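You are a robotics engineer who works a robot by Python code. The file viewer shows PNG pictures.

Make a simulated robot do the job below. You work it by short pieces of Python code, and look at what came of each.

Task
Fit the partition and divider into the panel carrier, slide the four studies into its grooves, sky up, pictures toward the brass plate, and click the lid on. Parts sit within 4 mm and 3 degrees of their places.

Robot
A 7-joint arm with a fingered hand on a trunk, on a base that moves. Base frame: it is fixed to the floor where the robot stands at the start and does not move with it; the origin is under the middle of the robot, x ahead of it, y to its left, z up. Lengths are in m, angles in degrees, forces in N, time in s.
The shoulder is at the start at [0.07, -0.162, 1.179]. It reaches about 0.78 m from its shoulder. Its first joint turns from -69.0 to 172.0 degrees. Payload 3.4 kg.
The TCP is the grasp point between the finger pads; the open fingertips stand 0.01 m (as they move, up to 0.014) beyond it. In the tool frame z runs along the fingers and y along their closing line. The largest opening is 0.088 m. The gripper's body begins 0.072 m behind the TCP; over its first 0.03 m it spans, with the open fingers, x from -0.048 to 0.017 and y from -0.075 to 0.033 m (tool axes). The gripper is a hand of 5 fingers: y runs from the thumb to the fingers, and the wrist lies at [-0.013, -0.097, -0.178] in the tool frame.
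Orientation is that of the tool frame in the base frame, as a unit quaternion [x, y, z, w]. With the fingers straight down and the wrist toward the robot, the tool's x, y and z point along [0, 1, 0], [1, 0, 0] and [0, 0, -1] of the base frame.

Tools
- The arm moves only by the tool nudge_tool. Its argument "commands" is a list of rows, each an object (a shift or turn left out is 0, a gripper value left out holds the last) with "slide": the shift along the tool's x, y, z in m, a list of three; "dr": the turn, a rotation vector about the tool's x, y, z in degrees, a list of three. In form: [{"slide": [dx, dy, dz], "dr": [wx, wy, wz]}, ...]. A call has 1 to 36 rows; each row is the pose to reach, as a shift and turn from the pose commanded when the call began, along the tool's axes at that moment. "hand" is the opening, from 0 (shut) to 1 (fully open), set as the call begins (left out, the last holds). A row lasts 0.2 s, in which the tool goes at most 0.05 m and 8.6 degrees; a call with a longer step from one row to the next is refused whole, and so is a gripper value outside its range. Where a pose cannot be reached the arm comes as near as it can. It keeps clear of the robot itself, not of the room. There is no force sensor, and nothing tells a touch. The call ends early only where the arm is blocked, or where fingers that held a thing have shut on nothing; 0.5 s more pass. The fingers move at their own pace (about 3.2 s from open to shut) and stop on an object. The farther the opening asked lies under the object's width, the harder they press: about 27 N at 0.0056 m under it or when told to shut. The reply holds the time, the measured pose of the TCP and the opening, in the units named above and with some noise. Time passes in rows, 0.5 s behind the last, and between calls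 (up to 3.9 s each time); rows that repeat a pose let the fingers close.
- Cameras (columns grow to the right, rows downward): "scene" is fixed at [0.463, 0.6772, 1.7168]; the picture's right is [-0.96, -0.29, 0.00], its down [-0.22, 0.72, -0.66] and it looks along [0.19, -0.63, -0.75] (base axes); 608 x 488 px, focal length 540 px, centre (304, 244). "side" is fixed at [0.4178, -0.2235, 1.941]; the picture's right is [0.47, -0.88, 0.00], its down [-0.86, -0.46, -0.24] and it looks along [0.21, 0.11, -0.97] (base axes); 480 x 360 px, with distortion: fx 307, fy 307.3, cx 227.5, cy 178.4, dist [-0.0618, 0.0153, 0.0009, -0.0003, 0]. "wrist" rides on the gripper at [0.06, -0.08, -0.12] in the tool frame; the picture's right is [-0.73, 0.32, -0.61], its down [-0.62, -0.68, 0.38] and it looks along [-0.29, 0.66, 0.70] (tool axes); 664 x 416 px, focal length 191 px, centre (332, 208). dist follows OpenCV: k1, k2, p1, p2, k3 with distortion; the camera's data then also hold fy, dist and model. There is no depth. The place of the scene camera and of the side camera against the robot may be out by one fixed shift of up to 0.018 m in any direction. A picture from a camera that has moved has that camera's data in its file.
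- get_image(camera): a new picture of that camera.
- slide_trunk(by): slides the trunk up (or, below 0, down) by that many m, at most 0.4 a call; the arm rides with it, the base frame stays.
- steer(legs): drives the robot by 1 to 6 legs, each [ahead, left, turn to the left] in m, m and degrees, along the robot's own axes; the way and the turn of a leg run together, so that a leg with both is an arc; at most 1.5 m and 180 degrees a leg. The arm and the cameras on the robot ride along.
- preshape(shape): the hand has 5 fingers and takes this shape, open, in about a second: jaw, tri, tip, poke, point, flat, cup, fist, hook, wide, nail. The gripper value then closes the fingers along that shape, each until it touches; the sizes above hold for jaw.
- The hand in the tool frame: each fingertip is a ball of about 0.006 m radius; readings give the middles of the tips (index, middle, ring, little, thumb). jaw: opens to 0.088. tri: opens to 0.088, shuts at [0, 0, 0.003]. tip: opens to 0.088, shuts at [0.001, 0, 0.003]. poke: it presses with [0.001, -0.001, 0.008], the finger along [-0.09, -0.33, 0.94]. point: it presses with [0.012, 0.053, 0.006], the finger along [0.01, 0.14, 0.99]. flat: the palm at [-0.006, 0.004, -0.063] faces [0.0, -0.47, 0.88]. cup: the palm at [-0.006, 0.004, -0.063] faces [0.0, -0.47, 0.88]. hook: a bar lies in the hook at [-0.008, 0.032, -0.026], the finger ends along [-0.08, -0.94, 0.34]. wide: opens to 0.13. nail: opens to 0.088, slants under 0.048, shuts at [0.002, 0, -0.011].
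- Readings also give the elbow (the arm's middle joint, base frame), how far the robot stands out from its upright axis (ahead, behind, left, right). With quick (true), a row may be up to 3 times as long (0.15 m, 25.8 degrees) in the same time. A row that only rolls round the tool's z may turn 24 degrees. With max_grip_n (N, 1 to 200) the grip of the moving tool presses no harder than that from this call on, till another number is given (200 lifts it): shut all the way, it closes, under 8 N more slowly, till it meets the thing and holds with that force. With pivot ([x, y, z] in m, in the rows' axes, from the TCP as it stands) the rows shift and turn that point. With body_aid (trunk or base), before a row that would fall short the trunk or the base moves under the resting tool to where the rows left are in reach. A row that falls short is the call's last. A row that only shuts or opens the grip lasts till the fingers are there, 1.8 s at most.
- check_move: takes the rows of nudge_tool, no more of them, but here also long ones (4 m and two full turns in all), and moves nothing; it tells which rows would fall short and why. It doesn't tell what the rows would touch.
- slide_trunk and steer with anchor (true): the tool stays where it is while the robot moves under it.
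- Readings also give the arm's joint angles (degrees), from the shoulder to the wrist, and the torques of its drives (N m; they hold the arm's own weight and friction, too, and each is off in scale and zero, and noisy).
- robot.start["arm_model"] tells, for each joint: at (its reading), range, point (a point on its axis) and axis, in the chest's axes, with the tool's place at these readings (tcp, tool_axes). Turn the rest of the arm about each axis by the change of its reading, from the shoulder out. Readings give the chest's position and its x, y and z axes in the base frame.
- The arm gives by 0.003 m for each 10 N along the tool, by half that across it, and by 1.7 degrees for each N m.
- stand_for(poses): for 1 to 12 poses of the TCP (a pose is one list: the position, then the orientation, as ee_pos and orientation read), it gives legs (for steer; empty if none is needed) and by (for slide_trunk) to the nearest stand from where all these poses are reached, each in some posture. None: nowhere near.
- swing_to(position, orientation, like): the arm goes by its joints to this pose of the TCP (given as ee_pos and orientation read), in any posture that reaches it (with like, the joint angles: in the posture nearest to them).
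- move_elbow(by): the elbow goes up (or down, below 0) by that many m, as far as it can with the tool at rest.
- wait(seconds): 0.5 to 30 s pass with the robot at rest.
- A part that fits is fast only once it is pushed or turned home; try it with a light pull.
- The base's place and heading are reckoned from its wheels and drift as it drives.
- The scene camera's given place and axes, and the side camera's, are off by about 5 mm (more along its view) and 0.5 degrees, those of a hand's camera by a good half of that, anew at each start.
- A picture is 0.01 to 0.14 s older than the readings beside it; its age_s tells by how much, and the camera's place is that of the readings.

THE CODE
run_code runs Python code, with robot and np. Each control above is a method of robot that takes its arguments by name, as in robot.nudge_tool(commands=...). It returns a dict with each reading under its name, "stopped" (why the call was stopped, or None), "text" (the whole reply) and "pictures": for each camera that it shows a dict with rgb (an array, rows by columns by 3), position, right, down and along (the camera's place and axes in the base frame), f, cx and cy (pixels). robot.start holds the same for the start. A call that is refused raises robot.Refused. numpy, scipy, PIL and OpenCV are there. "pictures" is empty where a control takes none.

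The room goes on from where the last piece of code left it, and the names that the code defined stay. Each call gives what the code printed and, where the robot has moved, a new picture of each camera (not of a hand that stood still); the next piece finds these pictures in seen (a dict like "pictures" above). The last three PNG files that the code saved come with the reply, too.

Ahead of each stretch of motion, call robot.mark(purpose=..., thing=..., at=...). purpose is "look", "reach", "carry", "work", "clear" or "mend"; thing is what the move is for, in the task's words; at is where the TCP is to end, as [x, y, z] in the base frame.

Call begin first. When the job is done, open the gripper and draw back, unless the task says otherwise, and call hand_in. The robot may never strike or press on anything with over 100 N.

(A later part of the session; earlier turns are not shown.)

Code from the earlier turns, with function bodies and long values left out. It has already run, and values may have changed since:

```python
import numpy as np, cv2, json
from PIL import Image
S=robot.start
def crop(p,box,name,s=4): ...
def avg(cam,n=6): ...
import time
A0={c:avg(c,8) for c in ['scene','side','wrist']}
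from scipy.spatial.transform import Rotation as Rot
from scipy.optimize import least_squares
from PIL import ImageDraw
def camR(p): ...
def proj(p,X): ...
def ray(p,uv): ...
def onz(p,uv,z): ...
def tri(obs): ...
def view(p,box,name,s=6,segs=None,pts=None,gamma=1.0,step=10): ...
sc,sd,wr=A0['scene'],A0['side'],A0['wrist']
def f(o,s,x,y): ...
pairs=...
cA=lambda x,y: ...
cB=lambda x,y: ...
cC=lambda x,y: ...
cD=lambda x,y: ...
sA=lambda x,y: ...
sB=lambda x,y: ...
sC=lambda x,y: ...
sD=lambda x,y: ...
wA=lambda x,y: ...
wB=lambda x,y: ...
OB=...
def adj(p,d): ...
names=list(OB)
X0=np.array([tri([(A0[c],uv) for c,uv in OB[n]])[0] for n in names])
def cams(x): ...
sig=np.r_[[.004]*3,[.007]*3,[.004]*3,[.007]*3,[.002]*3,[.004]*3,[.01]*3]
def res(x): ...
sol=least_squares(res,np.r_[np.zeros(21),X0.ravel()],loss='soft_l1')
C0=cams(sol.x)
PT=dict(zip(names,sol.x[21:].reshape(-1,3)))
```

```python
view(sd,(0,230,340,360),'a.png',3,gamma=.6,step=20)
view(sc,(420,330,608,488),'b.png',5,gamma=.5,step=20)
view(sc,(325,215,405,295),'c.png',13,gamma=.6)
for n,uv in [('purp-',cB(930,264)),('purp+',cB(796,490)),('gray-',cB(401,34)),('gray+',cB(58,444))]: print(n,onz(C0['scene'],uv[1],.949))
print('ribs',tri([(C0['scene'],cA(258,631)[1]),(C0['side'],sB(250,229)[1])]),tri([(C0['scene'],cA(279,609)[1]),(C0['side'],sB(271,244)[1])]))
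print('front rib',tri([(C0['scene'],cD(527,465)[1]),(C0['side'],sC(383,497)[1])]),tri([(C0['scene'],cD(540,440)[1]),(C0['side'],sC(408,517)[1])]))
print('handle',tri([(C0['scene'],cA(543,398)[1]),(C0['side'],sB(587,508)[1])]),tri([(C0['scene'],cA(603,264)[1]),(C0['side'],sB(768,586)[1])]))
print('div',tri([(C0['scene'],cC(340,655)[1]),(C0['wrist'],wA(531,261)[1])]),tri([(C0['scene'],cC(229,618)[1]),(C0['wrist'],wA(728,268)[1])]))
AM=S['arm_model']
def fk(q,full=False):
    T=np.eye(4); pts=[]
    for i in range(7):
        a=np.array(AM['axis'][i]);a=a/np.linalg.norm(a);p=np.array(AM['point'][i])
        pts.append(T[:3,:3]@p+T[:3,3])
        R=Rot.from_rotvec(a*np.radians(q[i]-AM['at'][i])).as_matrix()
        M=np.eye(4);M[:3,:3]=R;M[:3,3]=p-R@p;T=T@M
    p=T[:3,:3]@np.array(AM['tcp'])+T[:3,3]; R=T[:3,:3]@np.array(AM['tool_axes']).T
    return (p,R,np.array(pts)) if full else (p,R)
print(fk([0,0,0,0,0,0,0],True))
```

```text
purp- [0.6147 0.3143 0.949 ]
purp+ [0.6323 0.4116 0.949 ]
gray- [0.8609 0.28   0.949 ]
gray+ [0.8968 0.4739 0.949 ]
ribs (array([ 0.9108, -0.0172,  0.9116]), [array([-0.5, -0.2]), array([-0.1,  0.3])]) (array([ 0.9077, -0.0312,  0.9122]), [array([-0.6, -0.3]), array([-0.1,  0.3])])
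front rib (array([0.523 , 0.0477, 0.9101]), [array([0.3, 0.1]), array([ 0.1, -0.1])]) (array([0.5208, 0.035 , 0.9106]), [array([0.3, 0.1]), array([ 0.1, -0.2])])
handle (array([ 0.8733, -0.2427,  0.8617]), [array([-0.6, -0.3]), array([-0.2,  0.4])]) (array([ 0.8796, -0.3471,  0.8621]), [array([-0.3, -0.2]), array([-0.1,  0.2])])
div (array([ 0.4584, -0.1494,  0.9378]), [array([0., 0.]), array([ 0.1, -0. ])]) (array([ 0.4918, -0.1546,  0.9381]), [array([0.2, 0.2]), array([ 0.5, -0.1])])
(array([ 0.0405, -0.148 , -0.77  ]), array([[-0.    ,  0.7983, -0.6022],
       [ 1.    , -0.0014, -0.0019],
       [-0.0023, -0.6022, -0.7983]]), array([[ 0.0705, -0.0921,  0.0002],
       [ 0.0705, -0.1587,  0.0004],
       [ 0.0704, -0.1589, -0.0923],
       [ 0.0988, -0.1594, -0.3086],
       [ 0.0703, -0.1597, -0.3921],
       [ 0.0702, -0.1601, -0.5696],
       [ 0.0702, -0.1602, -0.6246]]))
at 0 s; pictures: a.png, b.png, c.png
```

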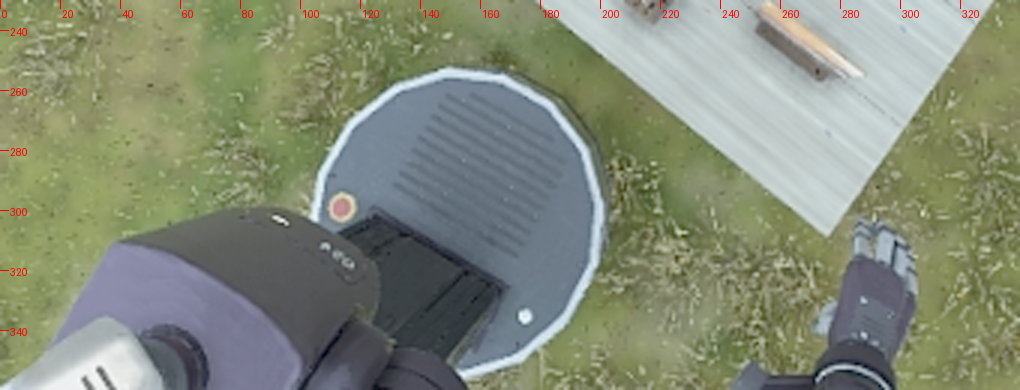

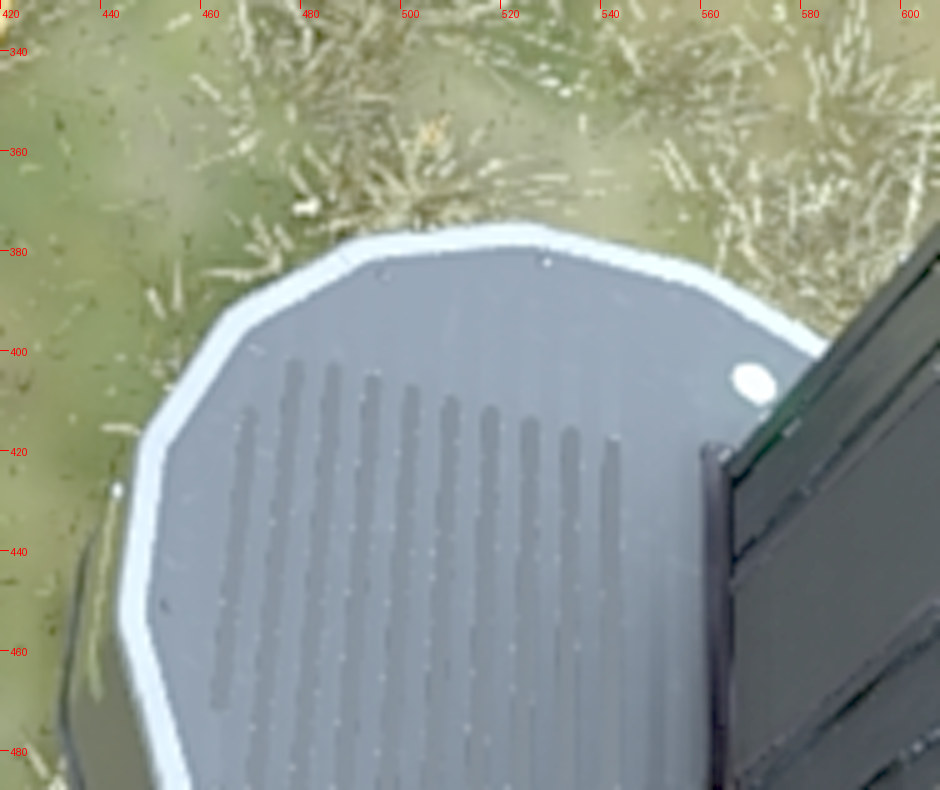

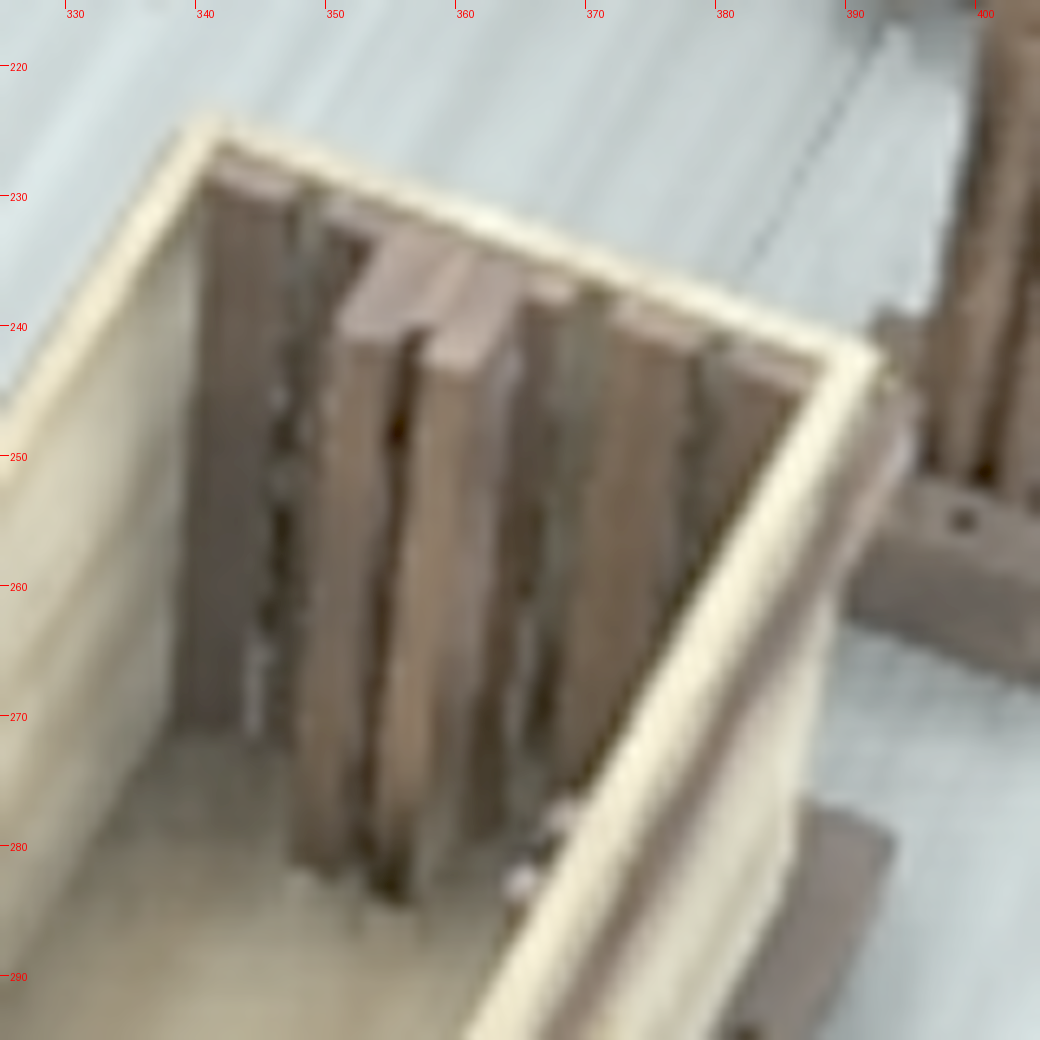

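```python
YAW=np.radians(-10.3); U=np.array([np.cos(YAW),np.sin(YAW),0]); V=np.array([-np.sin(YAW),np.cos(YAW),0]); Z=np.array([0,0,1.])
RT=np.array([U,V,Z]).T
toT=lambda X:np.array(X)@RT
frT=lambda X:np.array(X)@RT.T
def Rdown(yawdeg):
    return Rot.from_euler('z',yawdeg,degrees=True).as_matrix()@np.array([[0,1,0],[1,0,0],[0,0,-1.]])
for n in names: print(n,toT(PT[n]))
p0,R0z,pts0=fk([0]*7,True)
ax0=[]
for i in range(7):
    q=np.zeros(7);q[i]=10; ax0.append(Rot.from_matrix(fk(q)[1]@np.linalg.inv(R0z)).as_rotvec()/np.radians(10))
print(np.array(ax0))
SH=np.array([.0705,-.1587,0]); WT=np.linalg.inv(R0z)@(pts0[5]-p0); print(WT)
q4s=np.linspace(12,144,200)
def Wq(q4):
    return np.array([.0285,0,-.309])+Rot.from_euler('y',-q4,degrees=True).apply([-.0285,0,-.261])
Ds=np.array([np.linalg.norm(Wq(q)) for q in q4s])
RG=np.array(AM['range'])
def iks(p,R,n=48):
    W=p+R@WT-SH; d=np.linalg.norm(W)
    if d>Ds[0] or d<Ds[-1]: return None
    q4=np.interp(-d,-Ds,q4s); w=Wq(q4); a=np.cross(w,W); 
    Ra=Rot.from_rotvec(a/np.linalg.norm(a)*np.arccos(np.clip(w@W/d/np.linalg.norm(w),-1,1)))
    Rs=Rot.from_rotvec(np.outer(np.linspace(-np.pi,np.pi,n,endpoint=False),W/d))*Ra
    e=-Rs.as_euler('YXZ',degrees=True)
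    Rf=Rs*Rot.from_euler('y',-q4,degrees=True)
    Rw=Rf.inv()*Rot.from_matrix(R@np.linalg.inv(R0z))
    g=Rw.as_euler('ZXZ',degrees=True)
    E=Rs.apply([.0285,0,-.309])+SH
    return e,q4,g,E,W+SH
def score(p,R):
    r=iks(p,R)
    if r is None: return -99
    e,q4,g,E,W=r
    m=np.minimum.reduce([e[:,0]+66,170-e[:,0],e[:,1]+23,147-abs(e[:,2]),81-abs(g[:,1]),np.full(len(e),min(144-q4,q4-25))])
    for t in (0,.5,1):
        Q=E*(1-t)+W*t; dd=np.linalg.norm(np.maximum(np.abs(Q[:,:2]-[0,0])-[.13,.12],0),axis=1)
        m=np.minimum(m,(dd-.06)*400)
    m=np.where(E[:,2]>0.06,-50,m)
    return m.max()
def sc_stand(u,v,h,zs,poses):
    Rb=Rot.from_euler('z',h,degrees=True).as_matrix()
    return min(score(Rb.T@(np.array(P[:3])-[u,v,zs]),Rb.T@Rdown(P[3])) for P in poses)
jobs={'part':[(.902,.153,.93,0),(.88,.153,1.10,0),(.545,.153,1.10,0),(.545,.153,.94,0)],
'div':[(.496,-.065,.925,90),(.496,-.065,1.12,90),(.523,.138,1.12,90),(.523,.138,.935,90)],
'gray':[(.796,.528,.935,0),(.796,.528,1.0,0),(.566,.153,1.13,0),(.566,.153,.945,0)],
'blue':[(.786,-.223,.935,0),(.786,-.223,1.1,0),(.587,.153,1.13,0),(.587,.153,.945,0)],
'orange':[(.559,-.244,.935,0),(.559,-.244,1.1,0),(.523,.205,1.13,0),(.523,.205,.945,0)],
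'purple':[(.547,.47,.935,0),(.547,.47,1.1,0),(.523,.083,1.13,0),(.523,.083,.945,0)],
'lid':[(.915,-.132,.855,13),(.9,-.132,1.06,13),(.554,.153,1.07,0),(.554,.153,.98,0)]}
import itertools
grid=list(itertools.product(np.arange(0.04,.29,.04),np.arange(-.05,.66,.05),[-30,-15,0,10.3,25],[1.2,1.28,1.36,1.44]))
t0=time.time()
SCO={k:np.array([sc_stand(*g,ps) for g in grid]) for k,ps in jobs.items()}
print(time.time()-t0)
G=np.array(grid)
for k in jobs:
    i=np.argsort(-SCO[k])[:4]; print(k,[(list(np.round(G[j],2)),round(SCO[k][j],1)) for j in i])
```

```text
part_t- [0.9034 0.0342 0.9417]
part_t+ [0.9022 0.2722 0.945 ]
part_b- [0.9093 0.0346 0.7762]
lid+- [ 1.006  -0.2473  0.8289]
lid-- [ 0.883  -0.2737  0.8309]
lid-+ [ 0.8238 -0.02    0.8306]
lid++ [0.9469 0.0095 0.8307]
lid-+b [ 0.8246 -0.0205  0.7727]
blue_t- [ 0.7851 -0.3417  0.9505]
blue_t+ [ 0.7857 -0.1051  0.9488]
gray_t- [0.7973 0.4292 0.9484]
gray_t+ [0.7956 0.6271 0.9521]
purp_t+ [0.5474 0.5192 0.953 ]
or_t- [ 0.5587 -0.3087  0.9513]
or_t+ [ 0.5596 -0.1806  0.9485]
tab+- [ 1.0363 -0.4086  0.7688]
tab-- [ 0.3968 -0.4092  0.7706]
base--t [0.482  0.0118 0.7869]
base+-t [0.6262 0.0131 0.7862]
rim+- [0.611  0.0273 0.9149]
rim-- [0.4962 0.0266 0.9173]
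rim-+ [0.4967 0.2773 0.918 ]
rim++ [0.6103 0.2778 0.9168]
dh-- [ 0.4646 -0.091   0.7965]
dh-+ [ 0.4652 -0.0406  0.7936]
dh+- [ 0.5264 -0.0901  0.7949]
[[ 0.     -1.      0.0025]
 [-1.      0.      0.0005]
 [-0.0005 -0.0025 -1.    ]
 [-0.0001 -1.      0.0025]
 [-0.0005 -0.0025 -1.    ]
 [-0.     -1.      0.0024]
 [-0.0005 -0.0024 -1.    ]]
[-0.0126 -0.0969 -0.1778]
12.958535194396973
part [([np.float64(0.28), np.float64(0.55), np.float64(10.3), np.float64(1.36)], np.float64(7.8)), ([np.float64(0.24), np.float64(0.5), np.float64(25.0), np.float64(1.36)], np.float64(6.6)), ([np.float64(0.28), np.float64(0.5), np.float64(25.0), np.float64(1.36)], np.float64(5.9)), ([np.float64(0.28), np.float64(0.55), np.float64(0.0), np.float64(1.28)], np.float64(5.5))]
div [([np.float64(0.08), np.float64(0.1), np.float64(0.0), np.float64(1.44)], np.float64(36.5)), ([np.float64(0.04), np.float64(0.05), np.float64(25.0), np.float64(1.44)], np.float64(34.9)), ([np.float64(0.08), np.float64(0.1), np.float64(10.3), np.float64(1.44)], np.float64(34.9)), ([np.float64(0.04), np.float64(0.1), np.float64(10.3), np.float64(1.44)], np.float64(34.5))]
gray [([np.float64(0.28), np.float64(0.65), np.float64(-15.0), np.float64(1.44)], np.float64(33.3)), ([np.float64(0.24), np.float64(0.65), np.float64(-15.0), np.float64(1.36)], np.float64(32.2)), ([np.float64(0.2), np.float64(0.65), np.float64(-15.0), np.float64(1.36)], np.float64(29.0)), ([np.float64(0.28), np.float64(0.6), np.float64(-15.0), np.float64(1.44)], np.float64(28.8))]
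blue [([np.float64(0.12), np.float64(-0.05), np.float64(25.0), np.float64(1.44)], np.float64(12.0)), ([np.float64(0.16), np.float64(-0.05), np.float64(25.0), np.float64(1.44)], np.float64(11.7)), ([np.float64(0.16), np.float64(0.05), np.float64(10.3), np.float64(1.44)], np.float64(11.1)), ([np.float64(0.16), np.float64(0.0), np.float64(10.3), np.float64(1.44)], np.float64(11.0))]
orange [([np.float64(0.04), np.float64(0.15), np.float64(0.0), np.float64(1.44)], np.float64(17.9)), ([np.float64(0.04), np.float64(0.1), np.float64(0.0), np.float64(1.44)], np.float64(17.3)), ([np.float64(0.04), np.float64(0.2), np.float64(-15.0), np.float64(1.36)], np.float64(16.7)), ([np.float64(0.04), np.float64(0.1), np.float64(10.3), np.float64(1.44)], np.float64(15.7))]
purple [([np.float64(0.12), np.float64(0.6), np.float64(-30.0), np.float64(1.36)], np.float64(25.7)), ([np.float64(0.04), np.float64(0.55), np.float64(-15.0), np.float64(1.36)], np.float64(23.7)), ([np.float64(0.04), np.float64(0.5), np.float64(-15.0), np.float64(1.36)], np.float64(23.1)), ([np.float64(0.04), np.float64(0.5), np.float64(-15.0), np.float64(1.44)], np.float64(23.0))]
lid [([np.float64(0.24), np.float64(-0.05), np.float64(25.0), np.float64(1.36)], np.float64(-3.3)), ([np.float64(0.28), np.float64(-0.05), np.float64(10.3), np.float64(1.36)], np.float64(-5.3)), ([np.float64(0.28), np.float64(0.0), np.float64(10.3), np.float64(1.36)], np.float64(-5.3)), ([np.float64(0.28), np.float64(0.05), np.float64(10.3), np.float64(1.36)], np.float64(-6.7))]
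at 0 s; pictures: none, as the robot has not moved
```

```python
def best(poses,zs=1.40,hs=(10.3,)):
    g=list(itertools.product(np.arange(0.0,.35,.02),np.arange(-.15,.72,.025),hs))
    s=np.array([sc_stand(*a,zs,poses) for a in g]); i=np.argsort(-s)[:3]
    return [(np.round(g[j],3),round(float(s[j]),1)) for j in i]
J=jobs
print('A',[(u,v,round(sc_stand(u,v,10.3,1.4,J['part'][:2]),1)) for u in(.24,.26,.28) for v in (.2,.3)])
print('B',best(J['part'][2:]+J['div']+J['orange']))
print('C',best(J['gray']+J['purple'],hs=(10.3,-10,-25)))
print('C0',best(J['gray']+J['purple']))
print('D',best(J['blue'],hs=(10.3,-10,25)))
print('E',best(J['lid'][:2]))
def Rq(q): return Rot.from_quat(q).as_matrix()
LOG=[]; last={'r':S}
cmd={'p':np.array(S['ee_pos'],float),'R':Rq(S['orientation'])}
def show(r):
    R=Rq(r['orientation']); e=Rot.from_matrix(RT.T@R@Rdown(0).T).as_euler('zyx',degrees=True)
    print('t',r['t'],'stop',r['stopped'],'uvz',toT(r['ee_pos']),'yaw,rv,ru',np.round(e,2),'w',r['width'],'\n  q',r['joint angles'],'tau',r['joint torques'],'base',r['robot x, y, heading'],'chest',r['chest position'])
def rec(r,sync=False):
    LOG.append(r); last['r']=r; show(r)
    if sync or r['stopped']: cmd['p']=np.array(r['ee_pos'],float); cmd['R']=Rq(r['orientation'])
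    if r['stopped']: print(r['text'])
    return r
def RB(yaw=0): return RT@Rdown(yaw)
def rows_of(poses):
    p0,R0=cmd['p'],cmd['R']
    return [{'slide':[float(a) for a in R0.T@(p-p0)],'dr':[float(a) for a in Rot.from_matrix(R0.T@R).as_rotvec(degrees=True)]} for p,R in poses]
def path(wps,R=None,step=.04,astep=7.5,rad=.03,rfrom=0.,rto=1.,ease=True):
    # wps in table frame; corners rounded, eased ends
    P=[cmd['p']]+[frT(w) for w in wps]; Q=[P[0]]
    for i in range(1,len(P)-1):
        a,b=P[i-1]-P[i],P[i+1]-P[i]; la,lb=np.linalg.norm(a),np.linalg.norm(b); r=min(rad,la/2,lb/2)
        A,B=P[i]+a/la*r,P[i]+b/lb*r
        Q+=[(1-t)**2*A+2*t*(1-t)*P[i]+t*t*B for t in np.linspace(0,1,9)]
    Q=np.array(Q+[P[-1]]); s=np.r_[0,np.cumsum(np.linalg.norm(np.diff(Q,axis=0),axis=1))]
    R=cmd['R'] if R is None else R; rv=Rot.from_matrix(cmd['R'].T@R).as_rotvec()
    m=max(s[-1]/step,np.degrees(np.linalg.norm(rv))/astep/(rto-rfrom),1e-6)
    if ease and m>2: w=np.r_[.5,np.ones(int(np.ceil(m-1))),.5]
    else: w=np.ones(int(np.ceil(m)))
    ts=np.cumsum(w)/w.sum()
    return [(np.array([np.interp(t*s[-1],s,Q[:,k]) for k in range(3)]),cmd['R']@Rot.from_rotvec(rv*np.clip((t-rfrom)/(rto-rfrom),0,1)).as_matrix()) for t in ts]
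def run(poses,**kw):
    r=robot.nudge_tool(commands=rows_of(poses),**kw)
    cmd['p'],cmd['R']=poses[-1][0].copy(),poses[-1][1].copy()
    return rec(r)
def chk(poses): print(len(poses),robot.check_move(commands=rows_of(poses))['text'])
def mark(pu,th,uvz): robot.mark(purpose=pu,thing=th,at=[float(a) for a in frT(uvz)])
def leg_to(u,v):
    x,y,h=last['r']['robot x, y, heading']; d=Rot.from_euler('z',-h,degrees=True).apply(frT([u,v,0])-[x,y,0])
    return [[float(d[0]),float(d[1]),0.]]
qq=list(Rot.from_matrix(RB()).as_quat())
print(robot.stand_for(poses=[[float(a) for a in list(frT(p[:3]))+qq] for p in J['part']])['text'])
```

```text
A [(0.24, 0.2, np.float64(13.1)), (0.24, 0.3, np.float64(18.1)), (0.26, 0.2, np.float64(25.1)), (0.26, 0.3, np.float64(28.8)), (0.28, 0.2, np.float64(26.3)), (0.28, 0.3, np.float64(29.4))]
B [(array([ 0.   ,  0.075, 10.3  ]), 18.4), (array([ 0.  ,  0.05, 10.3 ]), 18.3), (array([ 0.   ,  0.125, 10.3  ]), 17.9)]
C [(array([ 0.12,  0.65, 10.3 ]), 7.3), (array([  0.22 ,   0.675, -25.   ]), 7.3), (array([  0.22,   0.65, -25.  ]), 6.6)]
C0 [(array([ 0.12,  0.65, 10.3 ]), 7.3), (array([ 0.12 ,  0.625, 10.3  ]), 6.5), (array([ 0.12,  0.6 , 10.3 ]), 6.3)]
D [(array([ 0.1  , -0.125, 25.   ]), 16.2), (array([ 0.12 , -0.125, 25.   ]), 14.2), (array([ 0.12, -0.05, 10.3 ]), 14.1)]
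E [(array([ 0.34 , -0.025, 10.3  ]), 29.9), (array([ 0.34, -0.  , 10.3 ]), 29.7), (array([ 0.34, -0.05, 10.3 ]), 29.5)]
legs: [[0.3, -0.075, 0.0], [0.0, 0.0, 15.0]]
by: 0.0
at 0 s; pictures: scene, wrist, side
```

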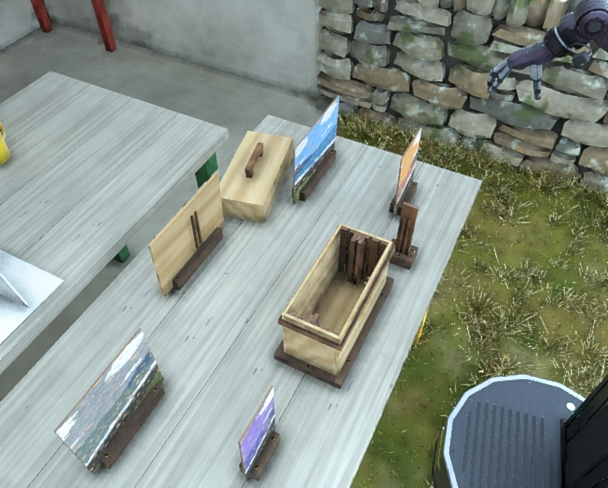

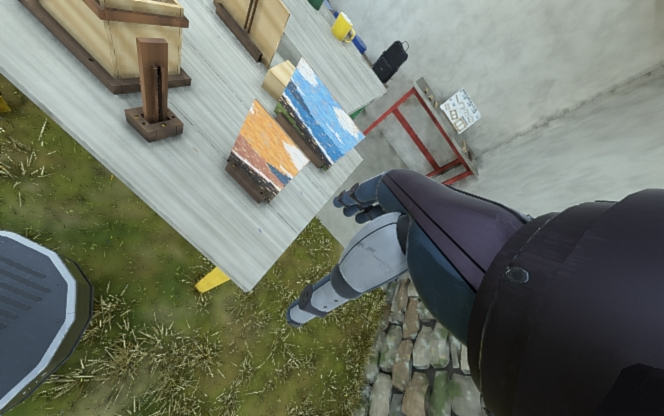

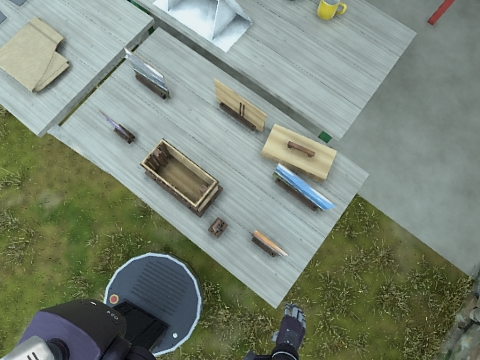

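```python
mark('reach','partition',(.902,.153,.93))
rec(robot.slide_trunk(by=0.21),True)
r=rec(robot.preshape(shape='tri'),True); print(r['fingertips'])
r=rec(robot.steer(legs=leg_to(.26,.32)),True); print(r['text'])
chk(path([(.68,.13,1.06)],RB()))
```

```text
t 3.0 stop None uvz [ 0.3929 -0.3813  1.2574] yaw,rv,ru [10.38 -0.07  0.09] w 0.0877 
  q [-51.3, 64.1, 77.3, 120.7, 83.6, -80.7, 5.4] tau [0.58, 6.32, 4.3, 0.56, -0.11, 0.52, -0.04] base [-0.0041, -0.0009, -0.0] chest [-0.0004, -0.0027, 1.3886]
t 3.9 stop None uvz [ 0.3932 -0.3816  1.2575] yaw,rv,ru [10.38 -0.07  0.09] w 0.0862 
  q [-51.4, 64.2, 77.5, 120.7, 83.7, -80.9, 5.4] tau [1.01, 6.92, 4.29, 0.71, -0.03, 0.45, 0.01] base [-0.0041, -0.0009, -0.0] chest [-0.0007, -0.0032, 1.389]
[[0.0063, 0.0492, 0.0022], [-0.0066, 0.05, 0.0033], [-0.021, -0.0065, -0.041], [-0.0307, -0.0077, -0.0471], [-0.0004, -0.0501, 0.0015]]
t 7.1 stop None uvz [ 0.6482 -0.0558  1.2578] yaw,rv,ru [10.3  -0.07  0.09] w 0.0862 
  q [-51.3, 64.1, 77.6, 120.7, 83.8, -81.0, 5.3] tau [1.13, 6.84, 4.42, 0.56, -0.01, 0.48, 0.02] base [0.3077, 0.2754, -0.2] chest [0.3077, 0.2713, 1.3888]
t: 7.1
ee_pos: [0.6278, -0.1708, 1.2578]
orientation: [0.707, 0.707, 0.001, 0.0]
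width: 0.0862
shape: tri
fingertips: [[0.0063, 0.0492, 0.0022], [-0.0066, 0.05, 0.0033], [-0.0204, -0.0065, -0.0458], [-0.0303, -0.0067, -0.0525], [-0.0004, -0.0501, 0.0015]]
joint angles: [-51.3, 64.1, 77.6, 120.7, 83.8, -81.0, 5.3]
joint torques: [1.13, 6.84, 4.42, 0.56, -0.01, 0.48, 0.02]
elbow: [0.2987, -0.1765, 1.3188]
trunk travel left (down, up): [-0.875, 0.065]
robot x, y, heading: [0.3077, 0.2754, -0.2]
stands out: [0.381, 0.261, 0.261, 0.525]
chest position: [0.3077, 0.2713, 1.3888]
chest axes: [[1.0, -0.0011, 0.0007], [0.0011, 1.0, 0.0028], [-0.0007, -0.0028, 1.0]]
8 every row is in reach
fingertips at the last pose, as now bent (base frame): [[0.742, 0.005, 1.058], [0.74, -0.009, 1.057], [0.682, -0.012, 1.106], [0.68, -0.021, 1.112], [0.643, 0.016, 1.059]]
at 7 s; pictures: scene, wrist, side
```

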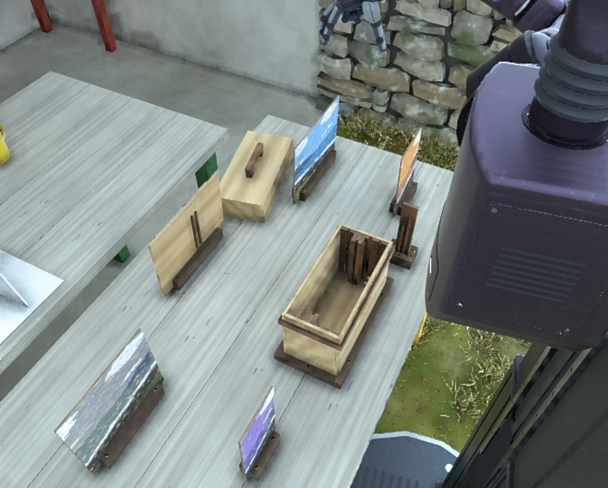

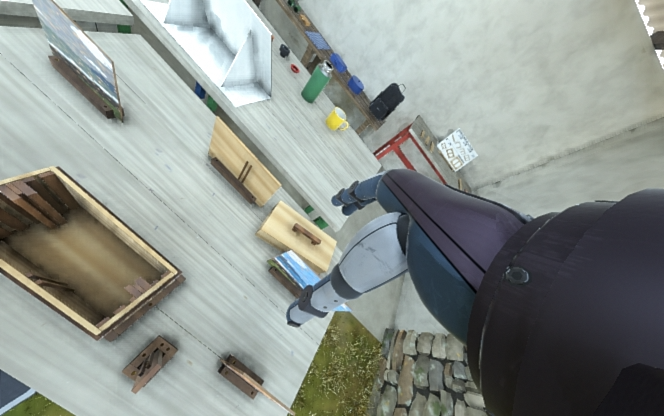

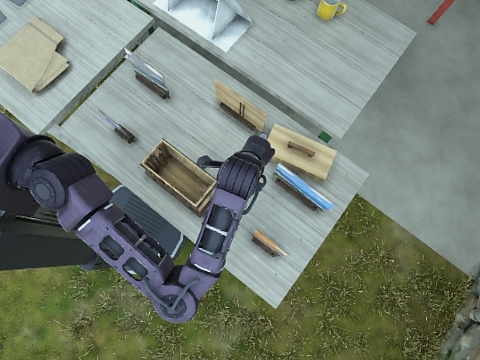

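```python
WV={'w0':A0['wrist']}; WR={'w0':S}
def snap(n,k=5):
    WV[n]=avg('wrist',k); WR[n]=last['r']; return WV[n]
snap('w1')
mark('reach','partition',(.902,.153,.93))
r=run(path([(.70,.12,1.06)],RB()),hand=0.45)
snap('w2')
view(WV['w1'],(0,155,200,400),'a.png',5,gamma=.7)
view(WV['w2'],(0,200,320,416),'b.png',4,gamma=.7)
print(robot.get_image(camera='wrist').keys())
for k in WV:
    p=WV[k];r=WR[k];R=Rq(r['orientation']); print(k,R.T@(p['position']-r['ee_pos']),Rot.from_matrix(R.T@camR(p).T).as_rotvec(degrees=True))
```

```text
t 10.1 stop None uvz [0.7001 0.1206 1.0574] yaw,rv,ru [ 0.16  0.23 -0.1 ] w 0.0384 
  q [-65.6, 115.7, 20.3, 129.1, 15.5, -51.1, 111.3] tau [8.22, 2.53, 3.09, 1.1, -0.37, -0.16, -0.04] base [0.3078, 0.2755, -0.2] chest [0.3108, 0.2726, 1.388]
dict_keys(['stopped', 'text', 'taken', 'pictures'])
w0 [ 0.0595 -0.078  -0.118 ] [-39.4821  45.6747 136.089 ]
w1 [ 0.0591 -0.0791 -0.1199] [-39.3605  45.6127 136.1853]
w2 [ 0.0593 -0.079  -0.1217] [-39.4616  45.577  136.0418]
at 10 s; pictures: scene, wrist, side, a.png, b.png
```

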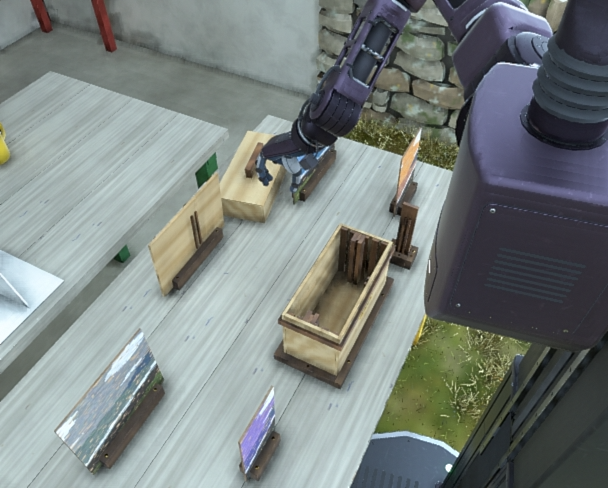

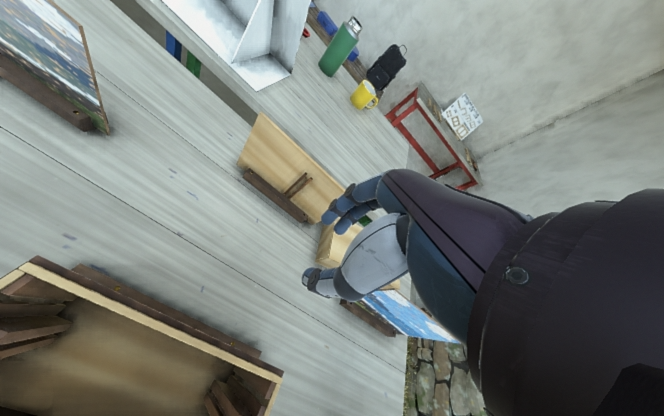

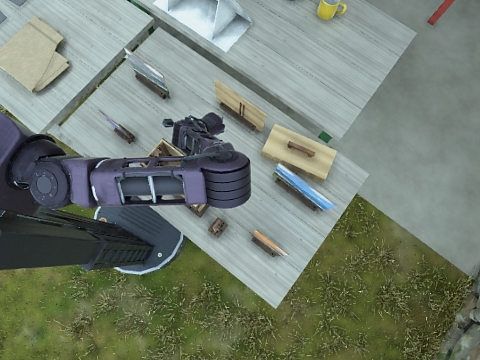

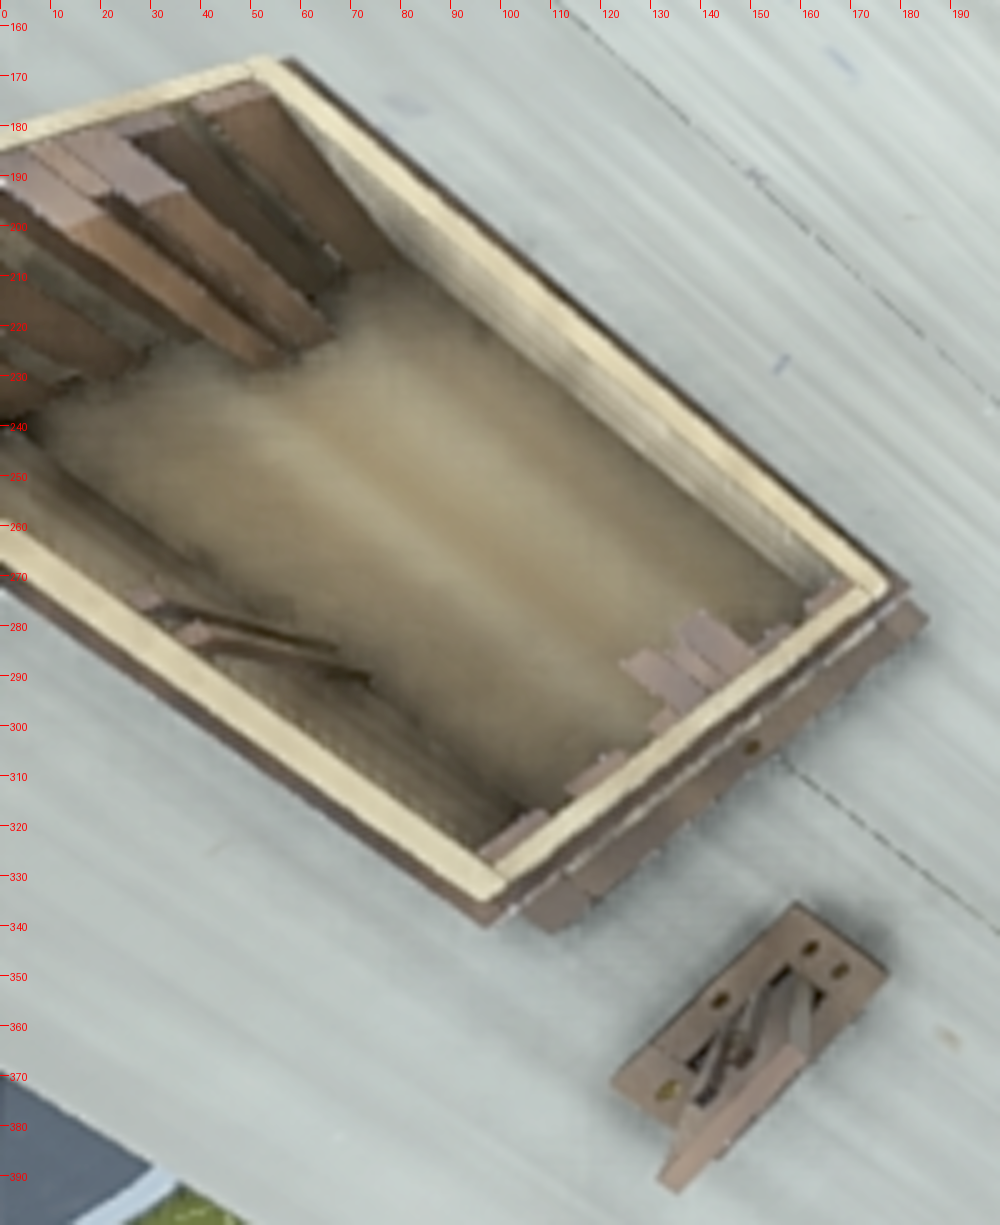

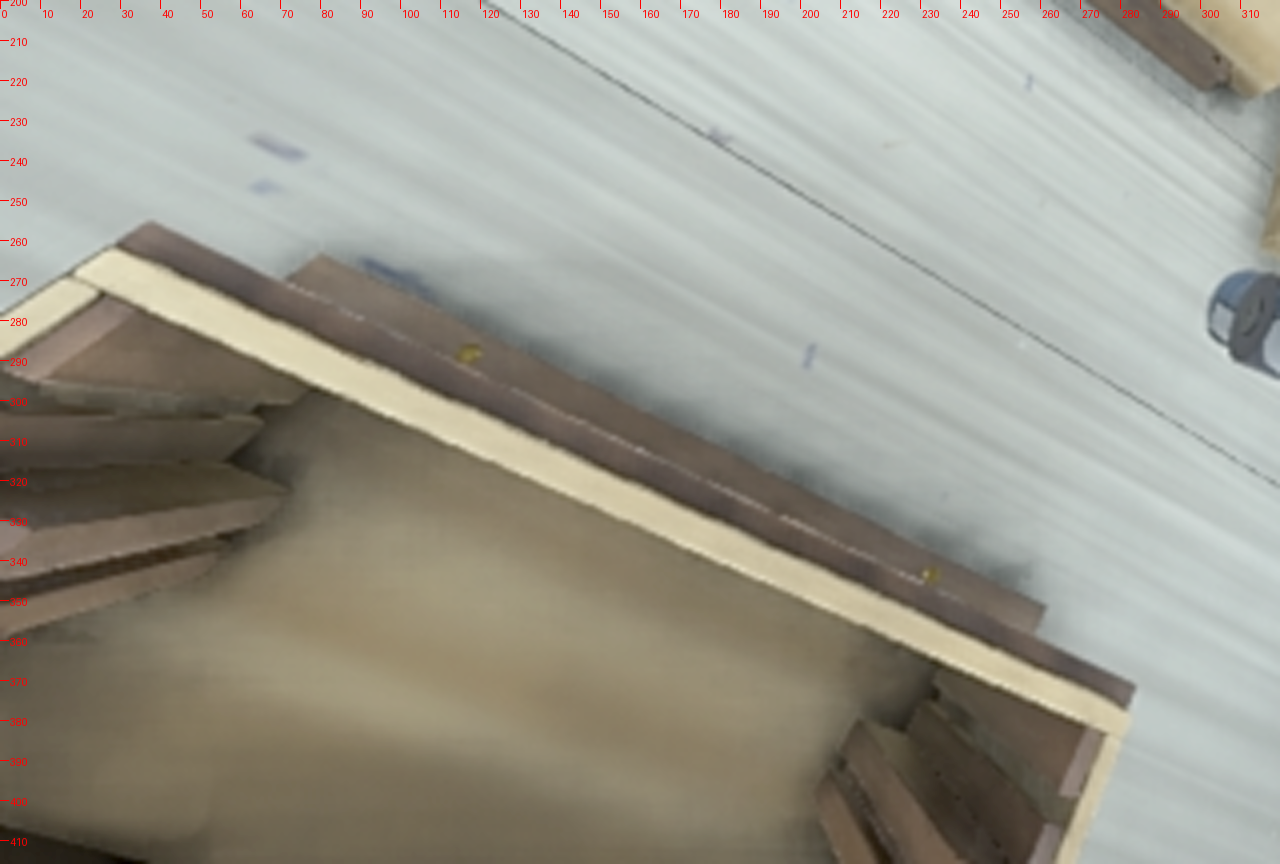

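```python
for rr in (S,LOG[-1]):
    p=rr['pictures']['wrist'];R=Rq(rr['orientation']); print(R.T@(p['position']-rr['ee_pos']),Rot.from_matrix(R.T@camR(p).T).as_rotvec(degrees=True))
def camT(p):
    q=dict(p); q['position']=toT(p['position']); q['right'],q['down'],q['along']=camR(p)@RT; return q
M=dict(z0=.771,tu0=.3968,tu1=1.036,tv0=-.409,tv1=.715,tyaw=0,
 cu=.5535,cv=.1523,cyaw=0,a=.0572,b=.1255,t=.006,zr=.917,e=.007,zl1=.897,zl0=.885,a2=.072,b2=.14,zp=.786,zf=.779,
 du=.4955,dv=-.0655,dyaw=0,da=.031,db=.025,dz=.795,
 lu=.915,lv=-.133,lyaw=.23,la=.0635,lb=.132,lz=.8305,hz=.862,hw=.008,hl=.052,ht=.012)
PAN={'part':(.904,.153,.238,.172,.006),'blue':(.786,-.2234,.237,.178,.004),'gray':(.7965,.528,.198,.178,.004),'orange':(.559,-.2447,.128,.178,.004),'purple':(.548,.469,.099,.178,.004),'div':(.4945,-.0655,.034,.167,.008)}
for k,(u,v,w,h,t) in PAN.items():
    M.update({k+'_u':u,k+'_v':v,k+'_z':.771+h,k+'_w':w,k+'_h':h,k+'_t':t,k+'_yaw':np.pi/2 if k=='div' else 0,k+'_rv':0,k+'_ru':0})
def Rz(a): c,s=np.cos(a),np.sin(a); return np.array([[c,-s,0],[s,c,0],[0,0,1.]])
def bx(o,R,lo,hi): lo,hi=np.array(lo),np.array(hi); return (np.array(o)+R@((lo+hi)/2),R,np.abs(hi-lo)/2)
def panpose(m,k): return np.array([m[k+'_u'],m[k+'_v'],m[k+'_z']]),Rot.from_rotvec([m[k+'_ru'],m[k+'_rv'],0]).as_matrix()@Rz(m[k+'_yaw'])
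def boxes(m):
    B={}; o=[m['cu'],m['cv'],0];R=Rz(m['cyaw']);a,b,t,zr,z0=m['a'],m['b'],m['t'],m['zr'],m['z0']
    B['table']=bx([0,0,0],Rz(m['tyaw']),[m['tu0'],m['tv0'],z0-.001],[m['tu1'],m['tv1'],z0])
    B['wf']=bx(o,R,[-a,-b,z0],[-a+t,b,zr]);B['wb']=bx(o,R,[a-t,-b,z0],[a,b,zr])
    B['wl']=bx(o,R,[-a+t,b-t,z0],[a-t,b,zr]);B['wr']=bx(o,R,[-a+t,-b,z0],[a-t,-b+t,zr])
    e=m['e']
    B['lf']=bx(o,R,[-a-e,-b-e,m['zl0']],[-a,b+e,m['zl1']]);B['lb']=bx(o,R,[a,-b-e,m['zl0']],[a+e,b+e,m['zl1']])
    B['ll']=bx(o,R,[-a,b,m['zl0']],[a,b+e,m['zl1']]);B['lr']=bx(o,R,[-a,-b-e,m['zl0']],[a,-b,m['zl1']])
    a2,b2,zp=m['a2'],m['b2'],m['zp']
    B['pf']=bx(o,R,[-a2,-b2,z0],[-a,b2,zp]);B['pb']=bx(o,R,[a,-b2,z0],[a2,b2,zp]);B['pl']=bx(o,R,[-a,b,z0],[a,b2,zp]);B['pr']=bx(o,R,[-a,-b2,z0],[a,-b,zp])
    B['dh']=bx([m['du'],m['dv'],0],Rz(m['dyaw']),[-m['da'],-m['db'],z0],[m['da'],m['db'],m['dz']])
    B['lid']=bx([m['lu'],m['lv'],0],Rz(m['lyaw']),[-m['la'],-m['lb'],z0],[m['la'],m['lb'],m['lz']])
    B['handle']=bx([m['lu'],m['lv'],0],Rz(m['lyaw']),[-m['hw'],-m['hl'],m['hz']-m['ht']],[m['hw'],m['hl'],m['hz']])
    for k in PAN:
        o2,R2=panpose(m,k); B[k]=bx(o2,R2,[-m[k+'_t']/2,-m[k+'_w']/2,-m[k+'_h']],[m[k+'_t']/2,m[k+'_w']/2,0])
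    for k,(u,v,w,h,t) in PAN.items():
        if k!='div': B['_h'+k]=bx([u,v,0],np.eye(3),[-.03,-w*.42,z0],[.03,w*.42,z0+.032])
    return B
import itertools
EDG=[]
for ax in range(3):
    for s1,s2 in itertools.product((-1,1),(-1,1)):
        A=np.zeros(3);A[(ax+1)%3]=s1;A[(ax+2)%3]=s2;Bb=A.copy();A[ax]=-1;Bb[ax]=1;EDG.append((A,Bb))
def visible(B,c,X):
    ok=np.ones(len(X),bool); D=X-c; L=np.linalg.norm(D,axis=1); D=D/L[:,None]
    for k,(o,R,h) in B.items():
        oc=(c-o)@R; d=D@R; d=np.where(abs(d)<1e-9,1e-9,d); hh=np.maximum(h-5e-5,1e-5)
        t1=(-hh-oc)/d;t2=(hh-oc)/d; tn=np.minimum(t1,t2).max(1); tf=np.maximum(t1,t2).min(1)
        ok&=~((tn<tf)&(tf>0)&(tn<L-1e-4))
    return ok
def samples(B,p,sp=2.,use=None):
    out=[];H,W=p['rgb'].shape[:2]; al=camR(p)[2]
    for k,(o,R,h) in B.items():
        if k[0]=='_' or (use is not None and not use(k)): continue
        for j,(A,Bb) in enumerate(EDG):
            ts=np.linspace(0,1,801)[1:-1]; Lc=A+ts[:,None]*(Bb-A); X=o+(Lc*h)@R.T
            g=(X-p['position'])@al>.03
            if g.sum()<5: continue
            Lc,X=Lc[g],X[g]; q=proj(p,X); tg=np.gradient(q,axis=0); ds=np.linalg.norm(tg,axis=1)+1e-12; s=np.cumsum(ds)
            idx=np.unique(np.searchsorted(s,np.arange(min(1.2,sp),s[-1]-min(1.2,sp),sp)))
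            idx=idx[(q[idx,0]>3)&(q[idx,0]<W-3)&(q[idx,1]>3)&(q[idx,1]<H-3)]
            if not len(idx): continue
            idx=idx[visible(B,p['position'],X[idx])]
            for i in idx: out.append((k,j,Lc[i],q[i],np.array([-tg[i,1],tg[i,0]])/ds[i]))
    return out
def overlay(p,B,box,name,s=5,use=None,gamma=.75,meas=None):
    view(p,box,name,s,gamma=gamma,step=10 if s>3 else 20); I=Image.open(name);D=ImageDraw.Draw(I)
    for k,j,L,q,n in samples(B,p,1.,use):
        x,y=(q-box[:2])*s; D.rectangle([x-.5,y-.5,x+.5,y+.5],fill=(255,0,0))
    for e in meas or []:
        x,y=(e[3]-box[:2])*s; D.rectangle([x-.5,y-.5,x+.5,y+.5],fill=(0,255,0))
    I.save(name)
def rect(p,z,ur,vr,name,res=.0003,gamma=.7):
    us=np.arange(ur[1],ur[0],-res);vs=np.arange(vr[1],vr[0],-res)
    X=np.stack(list(np.meshgrid(us,vs,indexing='ij'))+[np.full((len(us),len(vs)),z)],-1)
    q=(proj(p,X.reshape(-1,3))-.5).reshape(len(us),len(vs),2).astype(np.float32)
    im=cv2.remap(p['rgb'],q[...,0],q[...,1],cv2.INTER_CUBIC); I=Image.fromarray((255*(im/255.)**gamma).astype(np.uint8));D=ImageDraw.Draw(I)
    for u in np.arange(np.ceil(ur[0]*100),ur[1]*100)/100: y=(ur[1]-u)/res; D.line([(0,y),(8,y)],fill='red');D.text((10,y-5),'%.2f'%u,fill='red')
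    for v in np.arange(np.ceil(vr[0]*100),vr[1]*100)/100: x=(vr[1]-v)/res; D.line([(x,0),(x,8)],fill='red');D.text((x-10,10),'%.2f'%v,fill='red')
    if name: I.save(name)
    return I
CV={'scene':camT(C0['scene']),'side':camT(C0['side']),'w0':camT(C0['wrist']),'w1':camT(WV['w1']),'w2':camT(WV['w2'])}
B=boxes(M)
overlay(CV['w1'],B,(0,0,360,416),'a.png',3);overlay(CV['w2'],B,(0,0,420,416),'b.png',3);overlay(CV['scene'],B,(140,90,440,400),'c.png',4)
```

```text
[ 0.0595 -0.078  -0.118 ] [-39.4821  45.6747 136.089 ]
Traceback (most recent call last):
  File "code11", line 3, in <module>
    p=rr['pictures']['wrist'];R=Rq(rr['orientation']); print(R.T@(p['position']-rr['ee_pos']),Rot.from_matrix(R.T@camR(p).T).as_rotvec(degrees=True))
      ~~~~~~~~~~~~~~^^^^^^^^^
KeyError: 'wrist'
at 10 s; pictures: none, as the robot has not moved
```

```python
def camT(p):
    q=dict(p); q['position']=toT(p['position']); q['right'],q['down'],q['along']=camR(p)@RT; return q
M=dict(z0=.771,tu0=.3968,tu1=1.036,tv0=-.409,tv1=.715,tyaw=0,
 cu=.5535,cv=.1523,cyaw=0,a=.0572,b=.1255,t=.006,zr=.917,e=.007,zl1=.897,zl0=.885,a2=.072,b2=.14,zp=.786,zf=.779,
 du=.4955,dv=-.0655,dyaw=0,da=.031,db=.025,dz=.795,
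 lu=.915,lv=-.133,lyaw=.23,la=.0635,lb=.132,lz=.8305,hz=.862,hw=.008,hl=.052,ht=.012)
PAN={'part':(.904,.153,.238,.172,.006),'blue':(.786,-.2234,.237,.178,.004),'gray':(.7965,.528,.198,.178,.004),'orange':(.559,-.2447,.128,.178,.004),'purple':(.548,.469,.099,.178,.004),'div':(.4945,-.0655,.034,.167,.008)}
for k,(u,v,w,h,t) in PAN.items():
    M.update({k+'_u':u,k+'_v':v,k+'_z':.771+h,k+'_w':w,k+'_h':h,k+'_t':t,k+'_yaw':np.pi/2 if k=='div' else 0,k+'_rv':0,k+'_ru':0})
def Rz(a): c,s=np.cos(a),np.sin(a); return np.array([[c,-s,0],[s,c,0],[0,0,1.]])
def bx(o,R,lo,hi): lo,hi=np.array(lo),np.array(hi); return (np.array(o)+R@((lo+hi)/2),R,np.abs(hi-lo)/2)
def panpose(m,k): return np.array([m[k+'_u'],m[k+'_v'],m[k+'_z']]),Rot.from_rotvec([m[k+'_ru'],m[k+'_rv'],0]).as_matrix()@Rz(m[k+'_yaw'])
def boxes0(m):
    B={}; o=[m['cu'],m['cv'],0];R=Rz(m['cyaw']);a,b,t,zr,z0=m['a'],m['b'],m['t'],m['zr'],m['z0']
    B['table']=bx([0,0,0],Rz(m['tyaw']),[m['tu0'],m['tv0'],z0-.001],[m['tu1'],m['tv1'],z0])
    B['wf']=bx(o,R,[-a,-b,z0],[-a+t,b,zr]);B['wb']=bx(o,R,[a-t,-b,z0],[a,b,zr])
    B['wl']=bx(o,R,[-a+t,b-t,z0],[a-t,b,zr]);B['wr']=bx(o,R,[-a+t,-b,z0],[a-t,-b+t,zr])
    e=m['e']
    B['lf']=bx(o,R,[-a-e,-b-e,m['zl0']],[-a,b+e,m['zl1']]);B['lb']=bx(o,R,[a,-b-e,m['zl0']],[a+e,b+e,m['zl1']])
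    B['ll']=bx(o,R,[-a,b,m['zl0']],[a,b+e,m['zl1']]);B['lr']=bx(o,R,[-a,-b-e,m['zl0']],[a,-b,m['zl1']])
    a2,b2,zp=m['a2'],m['b2'],m['zp']
    B['pf']=bx(o,R,[-a2,-b2,z0],[-a,b2,zp]);B['pb']=bx(o,R,[a,-b2,z0],[a2,b2,zp]);B['pl']=bx(o,R,[-a,b,z0],[a,b2,zp]);B['pr']=bx(o,R,[-a,-b2,z0],[a,-b,zp])
    B['dh']=bx([m['du'],m['dv'],0],Rz(m['dyaw']),[-m['da'],-m['db'],z0],[m['da'],m['db'],m['dz']])
    B['lid']=bx([m['lu'],m['lv'],0],Rz(m['lyaw']),[-m['la'],-m['lb'],z0],[m['la'],m['lb'],m['lz']])
    B['handle']=bx([m['lu'],m['lv'],0],Rz(m['lyaw']),[-m['hw'],-m['hl'],m['hz']-m['ht']],[m['hw'],m['hl'],m['hz']])
    for k in PAN:
        o2,R2=panpose(m,k); B[k]=bx(o2,R2,[-m[k+'_t']/2,-m[k+'_w']/2,-m[k+'_h']],[m[k+'_t']/2,m[k+'_w']/2,0])
    for k,(u,v,w,h,t) in PAN.items():
        if k!='div': B['_h'+k]=bx([u,v,0],np.eye(3),[-.03,-w*.42,z0],[.03,w*.42,z0+.032])
    return B
boxes=boxes0
EDG=[]
for ax in range(3):
    for s1,s2 in itertools.product((-1,1),(-1,1)):
        A=np.zeros(3);A[(ax+1)%3]=s1;A[(ax+2)%3]=s2;Bb=A.copy();A[ax]=-1;Bb[ax]=1;EDG.append((A,Bb))
def visible(B,c,X):
    ok=np.ones(len(X),bool); D=X-c; L=np.linalg.norm(D,axis=1); D=D/L[:,None]
    for k,(o,R,h) in B.items():
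        oc=(c-o)@R; d=D@R; d=np.where(abs(d)<1e-9,1e-9,d); hh=np.maximum(h-5e-5,1e-5)
        t1=(-hh-oc)/d;t2=(hh-oc)/d; tn=np.minimum(t1,t2).max(1); tf=np.maximum(t1,t2).min(1)
        ok&=~((tn<tf)&(tf>0)&(tn<L-1e-4))
    return ok
def samples(B,p,sp=2.,use=None):
    out=[];H,W=p['rgb'].shape[:2]; al=camR(p)[2]
    for k,(o,R,h) in B.items():
        if k[0]=='_' or (use is not None and not use(k)): continue
        for j,(A,Bb) in enumerate(EDG):
            ts=np.linspace(0,1,801)[1:-1]; Lc=A+ts[:,None]*(Bb-A); X=o+(Lc*h)@R.T
            g=(X-p['position'])@al>.03
            if g.sum()<5: continue
            Lc,X=Lc[g],X[g]; q=proj(p,X); tg=np.gradient(q,axis=0); ds=np.linalg.norm(tg,axis=1)+1e-12; s=np.cumsum(ds)
            idx=np.unique(np.searchsorted(s,np.arange(min(1.2,sp),s[-1]-min(1.2,sp),sp)))
            idx=idx[(q[idx,0]>3)&(q[idx,0]<W-3)&(q[idx,1]>3)&(q[idx,1]<H-3)]
            if not len(idx): continue
            idx=idx[visible(B,p['position'],X[idx])]
            for i in idx: out.append((k,j,Lc[i],q[i],np.array([-tg[i,1],tg[i,0]])/ds[i]))
    return out
def overlay(p,B,box,name,s=5,use=None,gamma=.75,meas=None,sp=1.):
    view(p,box,name,s,gamma=gamma,step=10 if s>3 else 20); I=Image.open(name);D=ImageDraw.Draw(I)
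    for k,j,L,q,n in samples(B,p,sp,use):
        x,y=(q-box[:2])*s; D.rectangle([x-.5,y-.5,x+.5,y+.5],fill=(255,0,0))
    for e in meas or []:
        x,y=(e[3]-box[:2])*s; D.rectangle([x-.5,y-.5,x+.5,y+.5],fill=(0,255,0))
    I.save(name)
def rect(p,z,ur,vr,name,res=.0003,gamma=.7):
    us=np.arange(ur[1],ur[0],-res);vs=np.arange(vr[1],vr[0],-res)
    X=np.stack(list(np.meshgrid(us,vs,indexing='ij'))+[np.full((len(us),len(vs)),z)],-1)
    q=(proj(p,X.reshape(-1,3))-.5).reshape(len(us),len(vs),2).astype(np.float32)
    im=cv2.remap(p['rgb'],q[...,0],q[...,1],cv2.INTER_CUBIC); I=Image.fromarray((255*(im/255.)**gamma).astype(np.uint8));D=ImageDraw.Draw(I)
    for u in np.arange(np.ceil(ur[0]*100),ur[1]*100)/100: y=(ur[1]-u)/res; D.line([(0,y),(8,y)],fill='red');D.text((10,y-5),'%.2f'%u,fill='red')
    for v in np.arange(np.ceil(vr[0]*100),vr[1]*100)/100: x=(vr[1]-v)/res; D.line([(x,0),(x,8)],fill='red');D.text((x-10,10),'%.2f'%v,fill='red')
    if name: I.save(name)
    return I
CV={'scene':camT(C0['scene']),'side':camT(C0['side']),'w0':camT(C0['wrist']),'w1':camT(WV['w1']),'w2':camT(WV['w2'])}
B=boxes(M)
overlay(CV['w1'],B,(0,0,360,416),'a.png',3);overlay(CV['w2'],B,(0,0,420,416),'b.png',3);overlay(CV['scene'],B,(140,90,440,400),'c.png',4)
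for i in range(4):
    p=robot.get_image(camera='wrist')['pictures']['wrist']; print(p['position'],p['along'],p['age_s'])
print(WV['w2']['position'])
```

```text
[0.6436 0.0659 1.1793] [ 0.5924 -0.403  -0.6976] 0.08
[0.6436 0.0659 1.1793] [ 0.5924 -0.403  -0.6976] 0.08
[0.6436 0.0659 1.1793] [ 0.5924 -0.403  -0.6976] 0.08
[0.6436 0.0659 1.1793] [ 0.5924 -0.403  -0.6976] 0.08
[0.6436 0.0659 1.1793]
at 10 s; pictures: a.png, b.png, c.png
```

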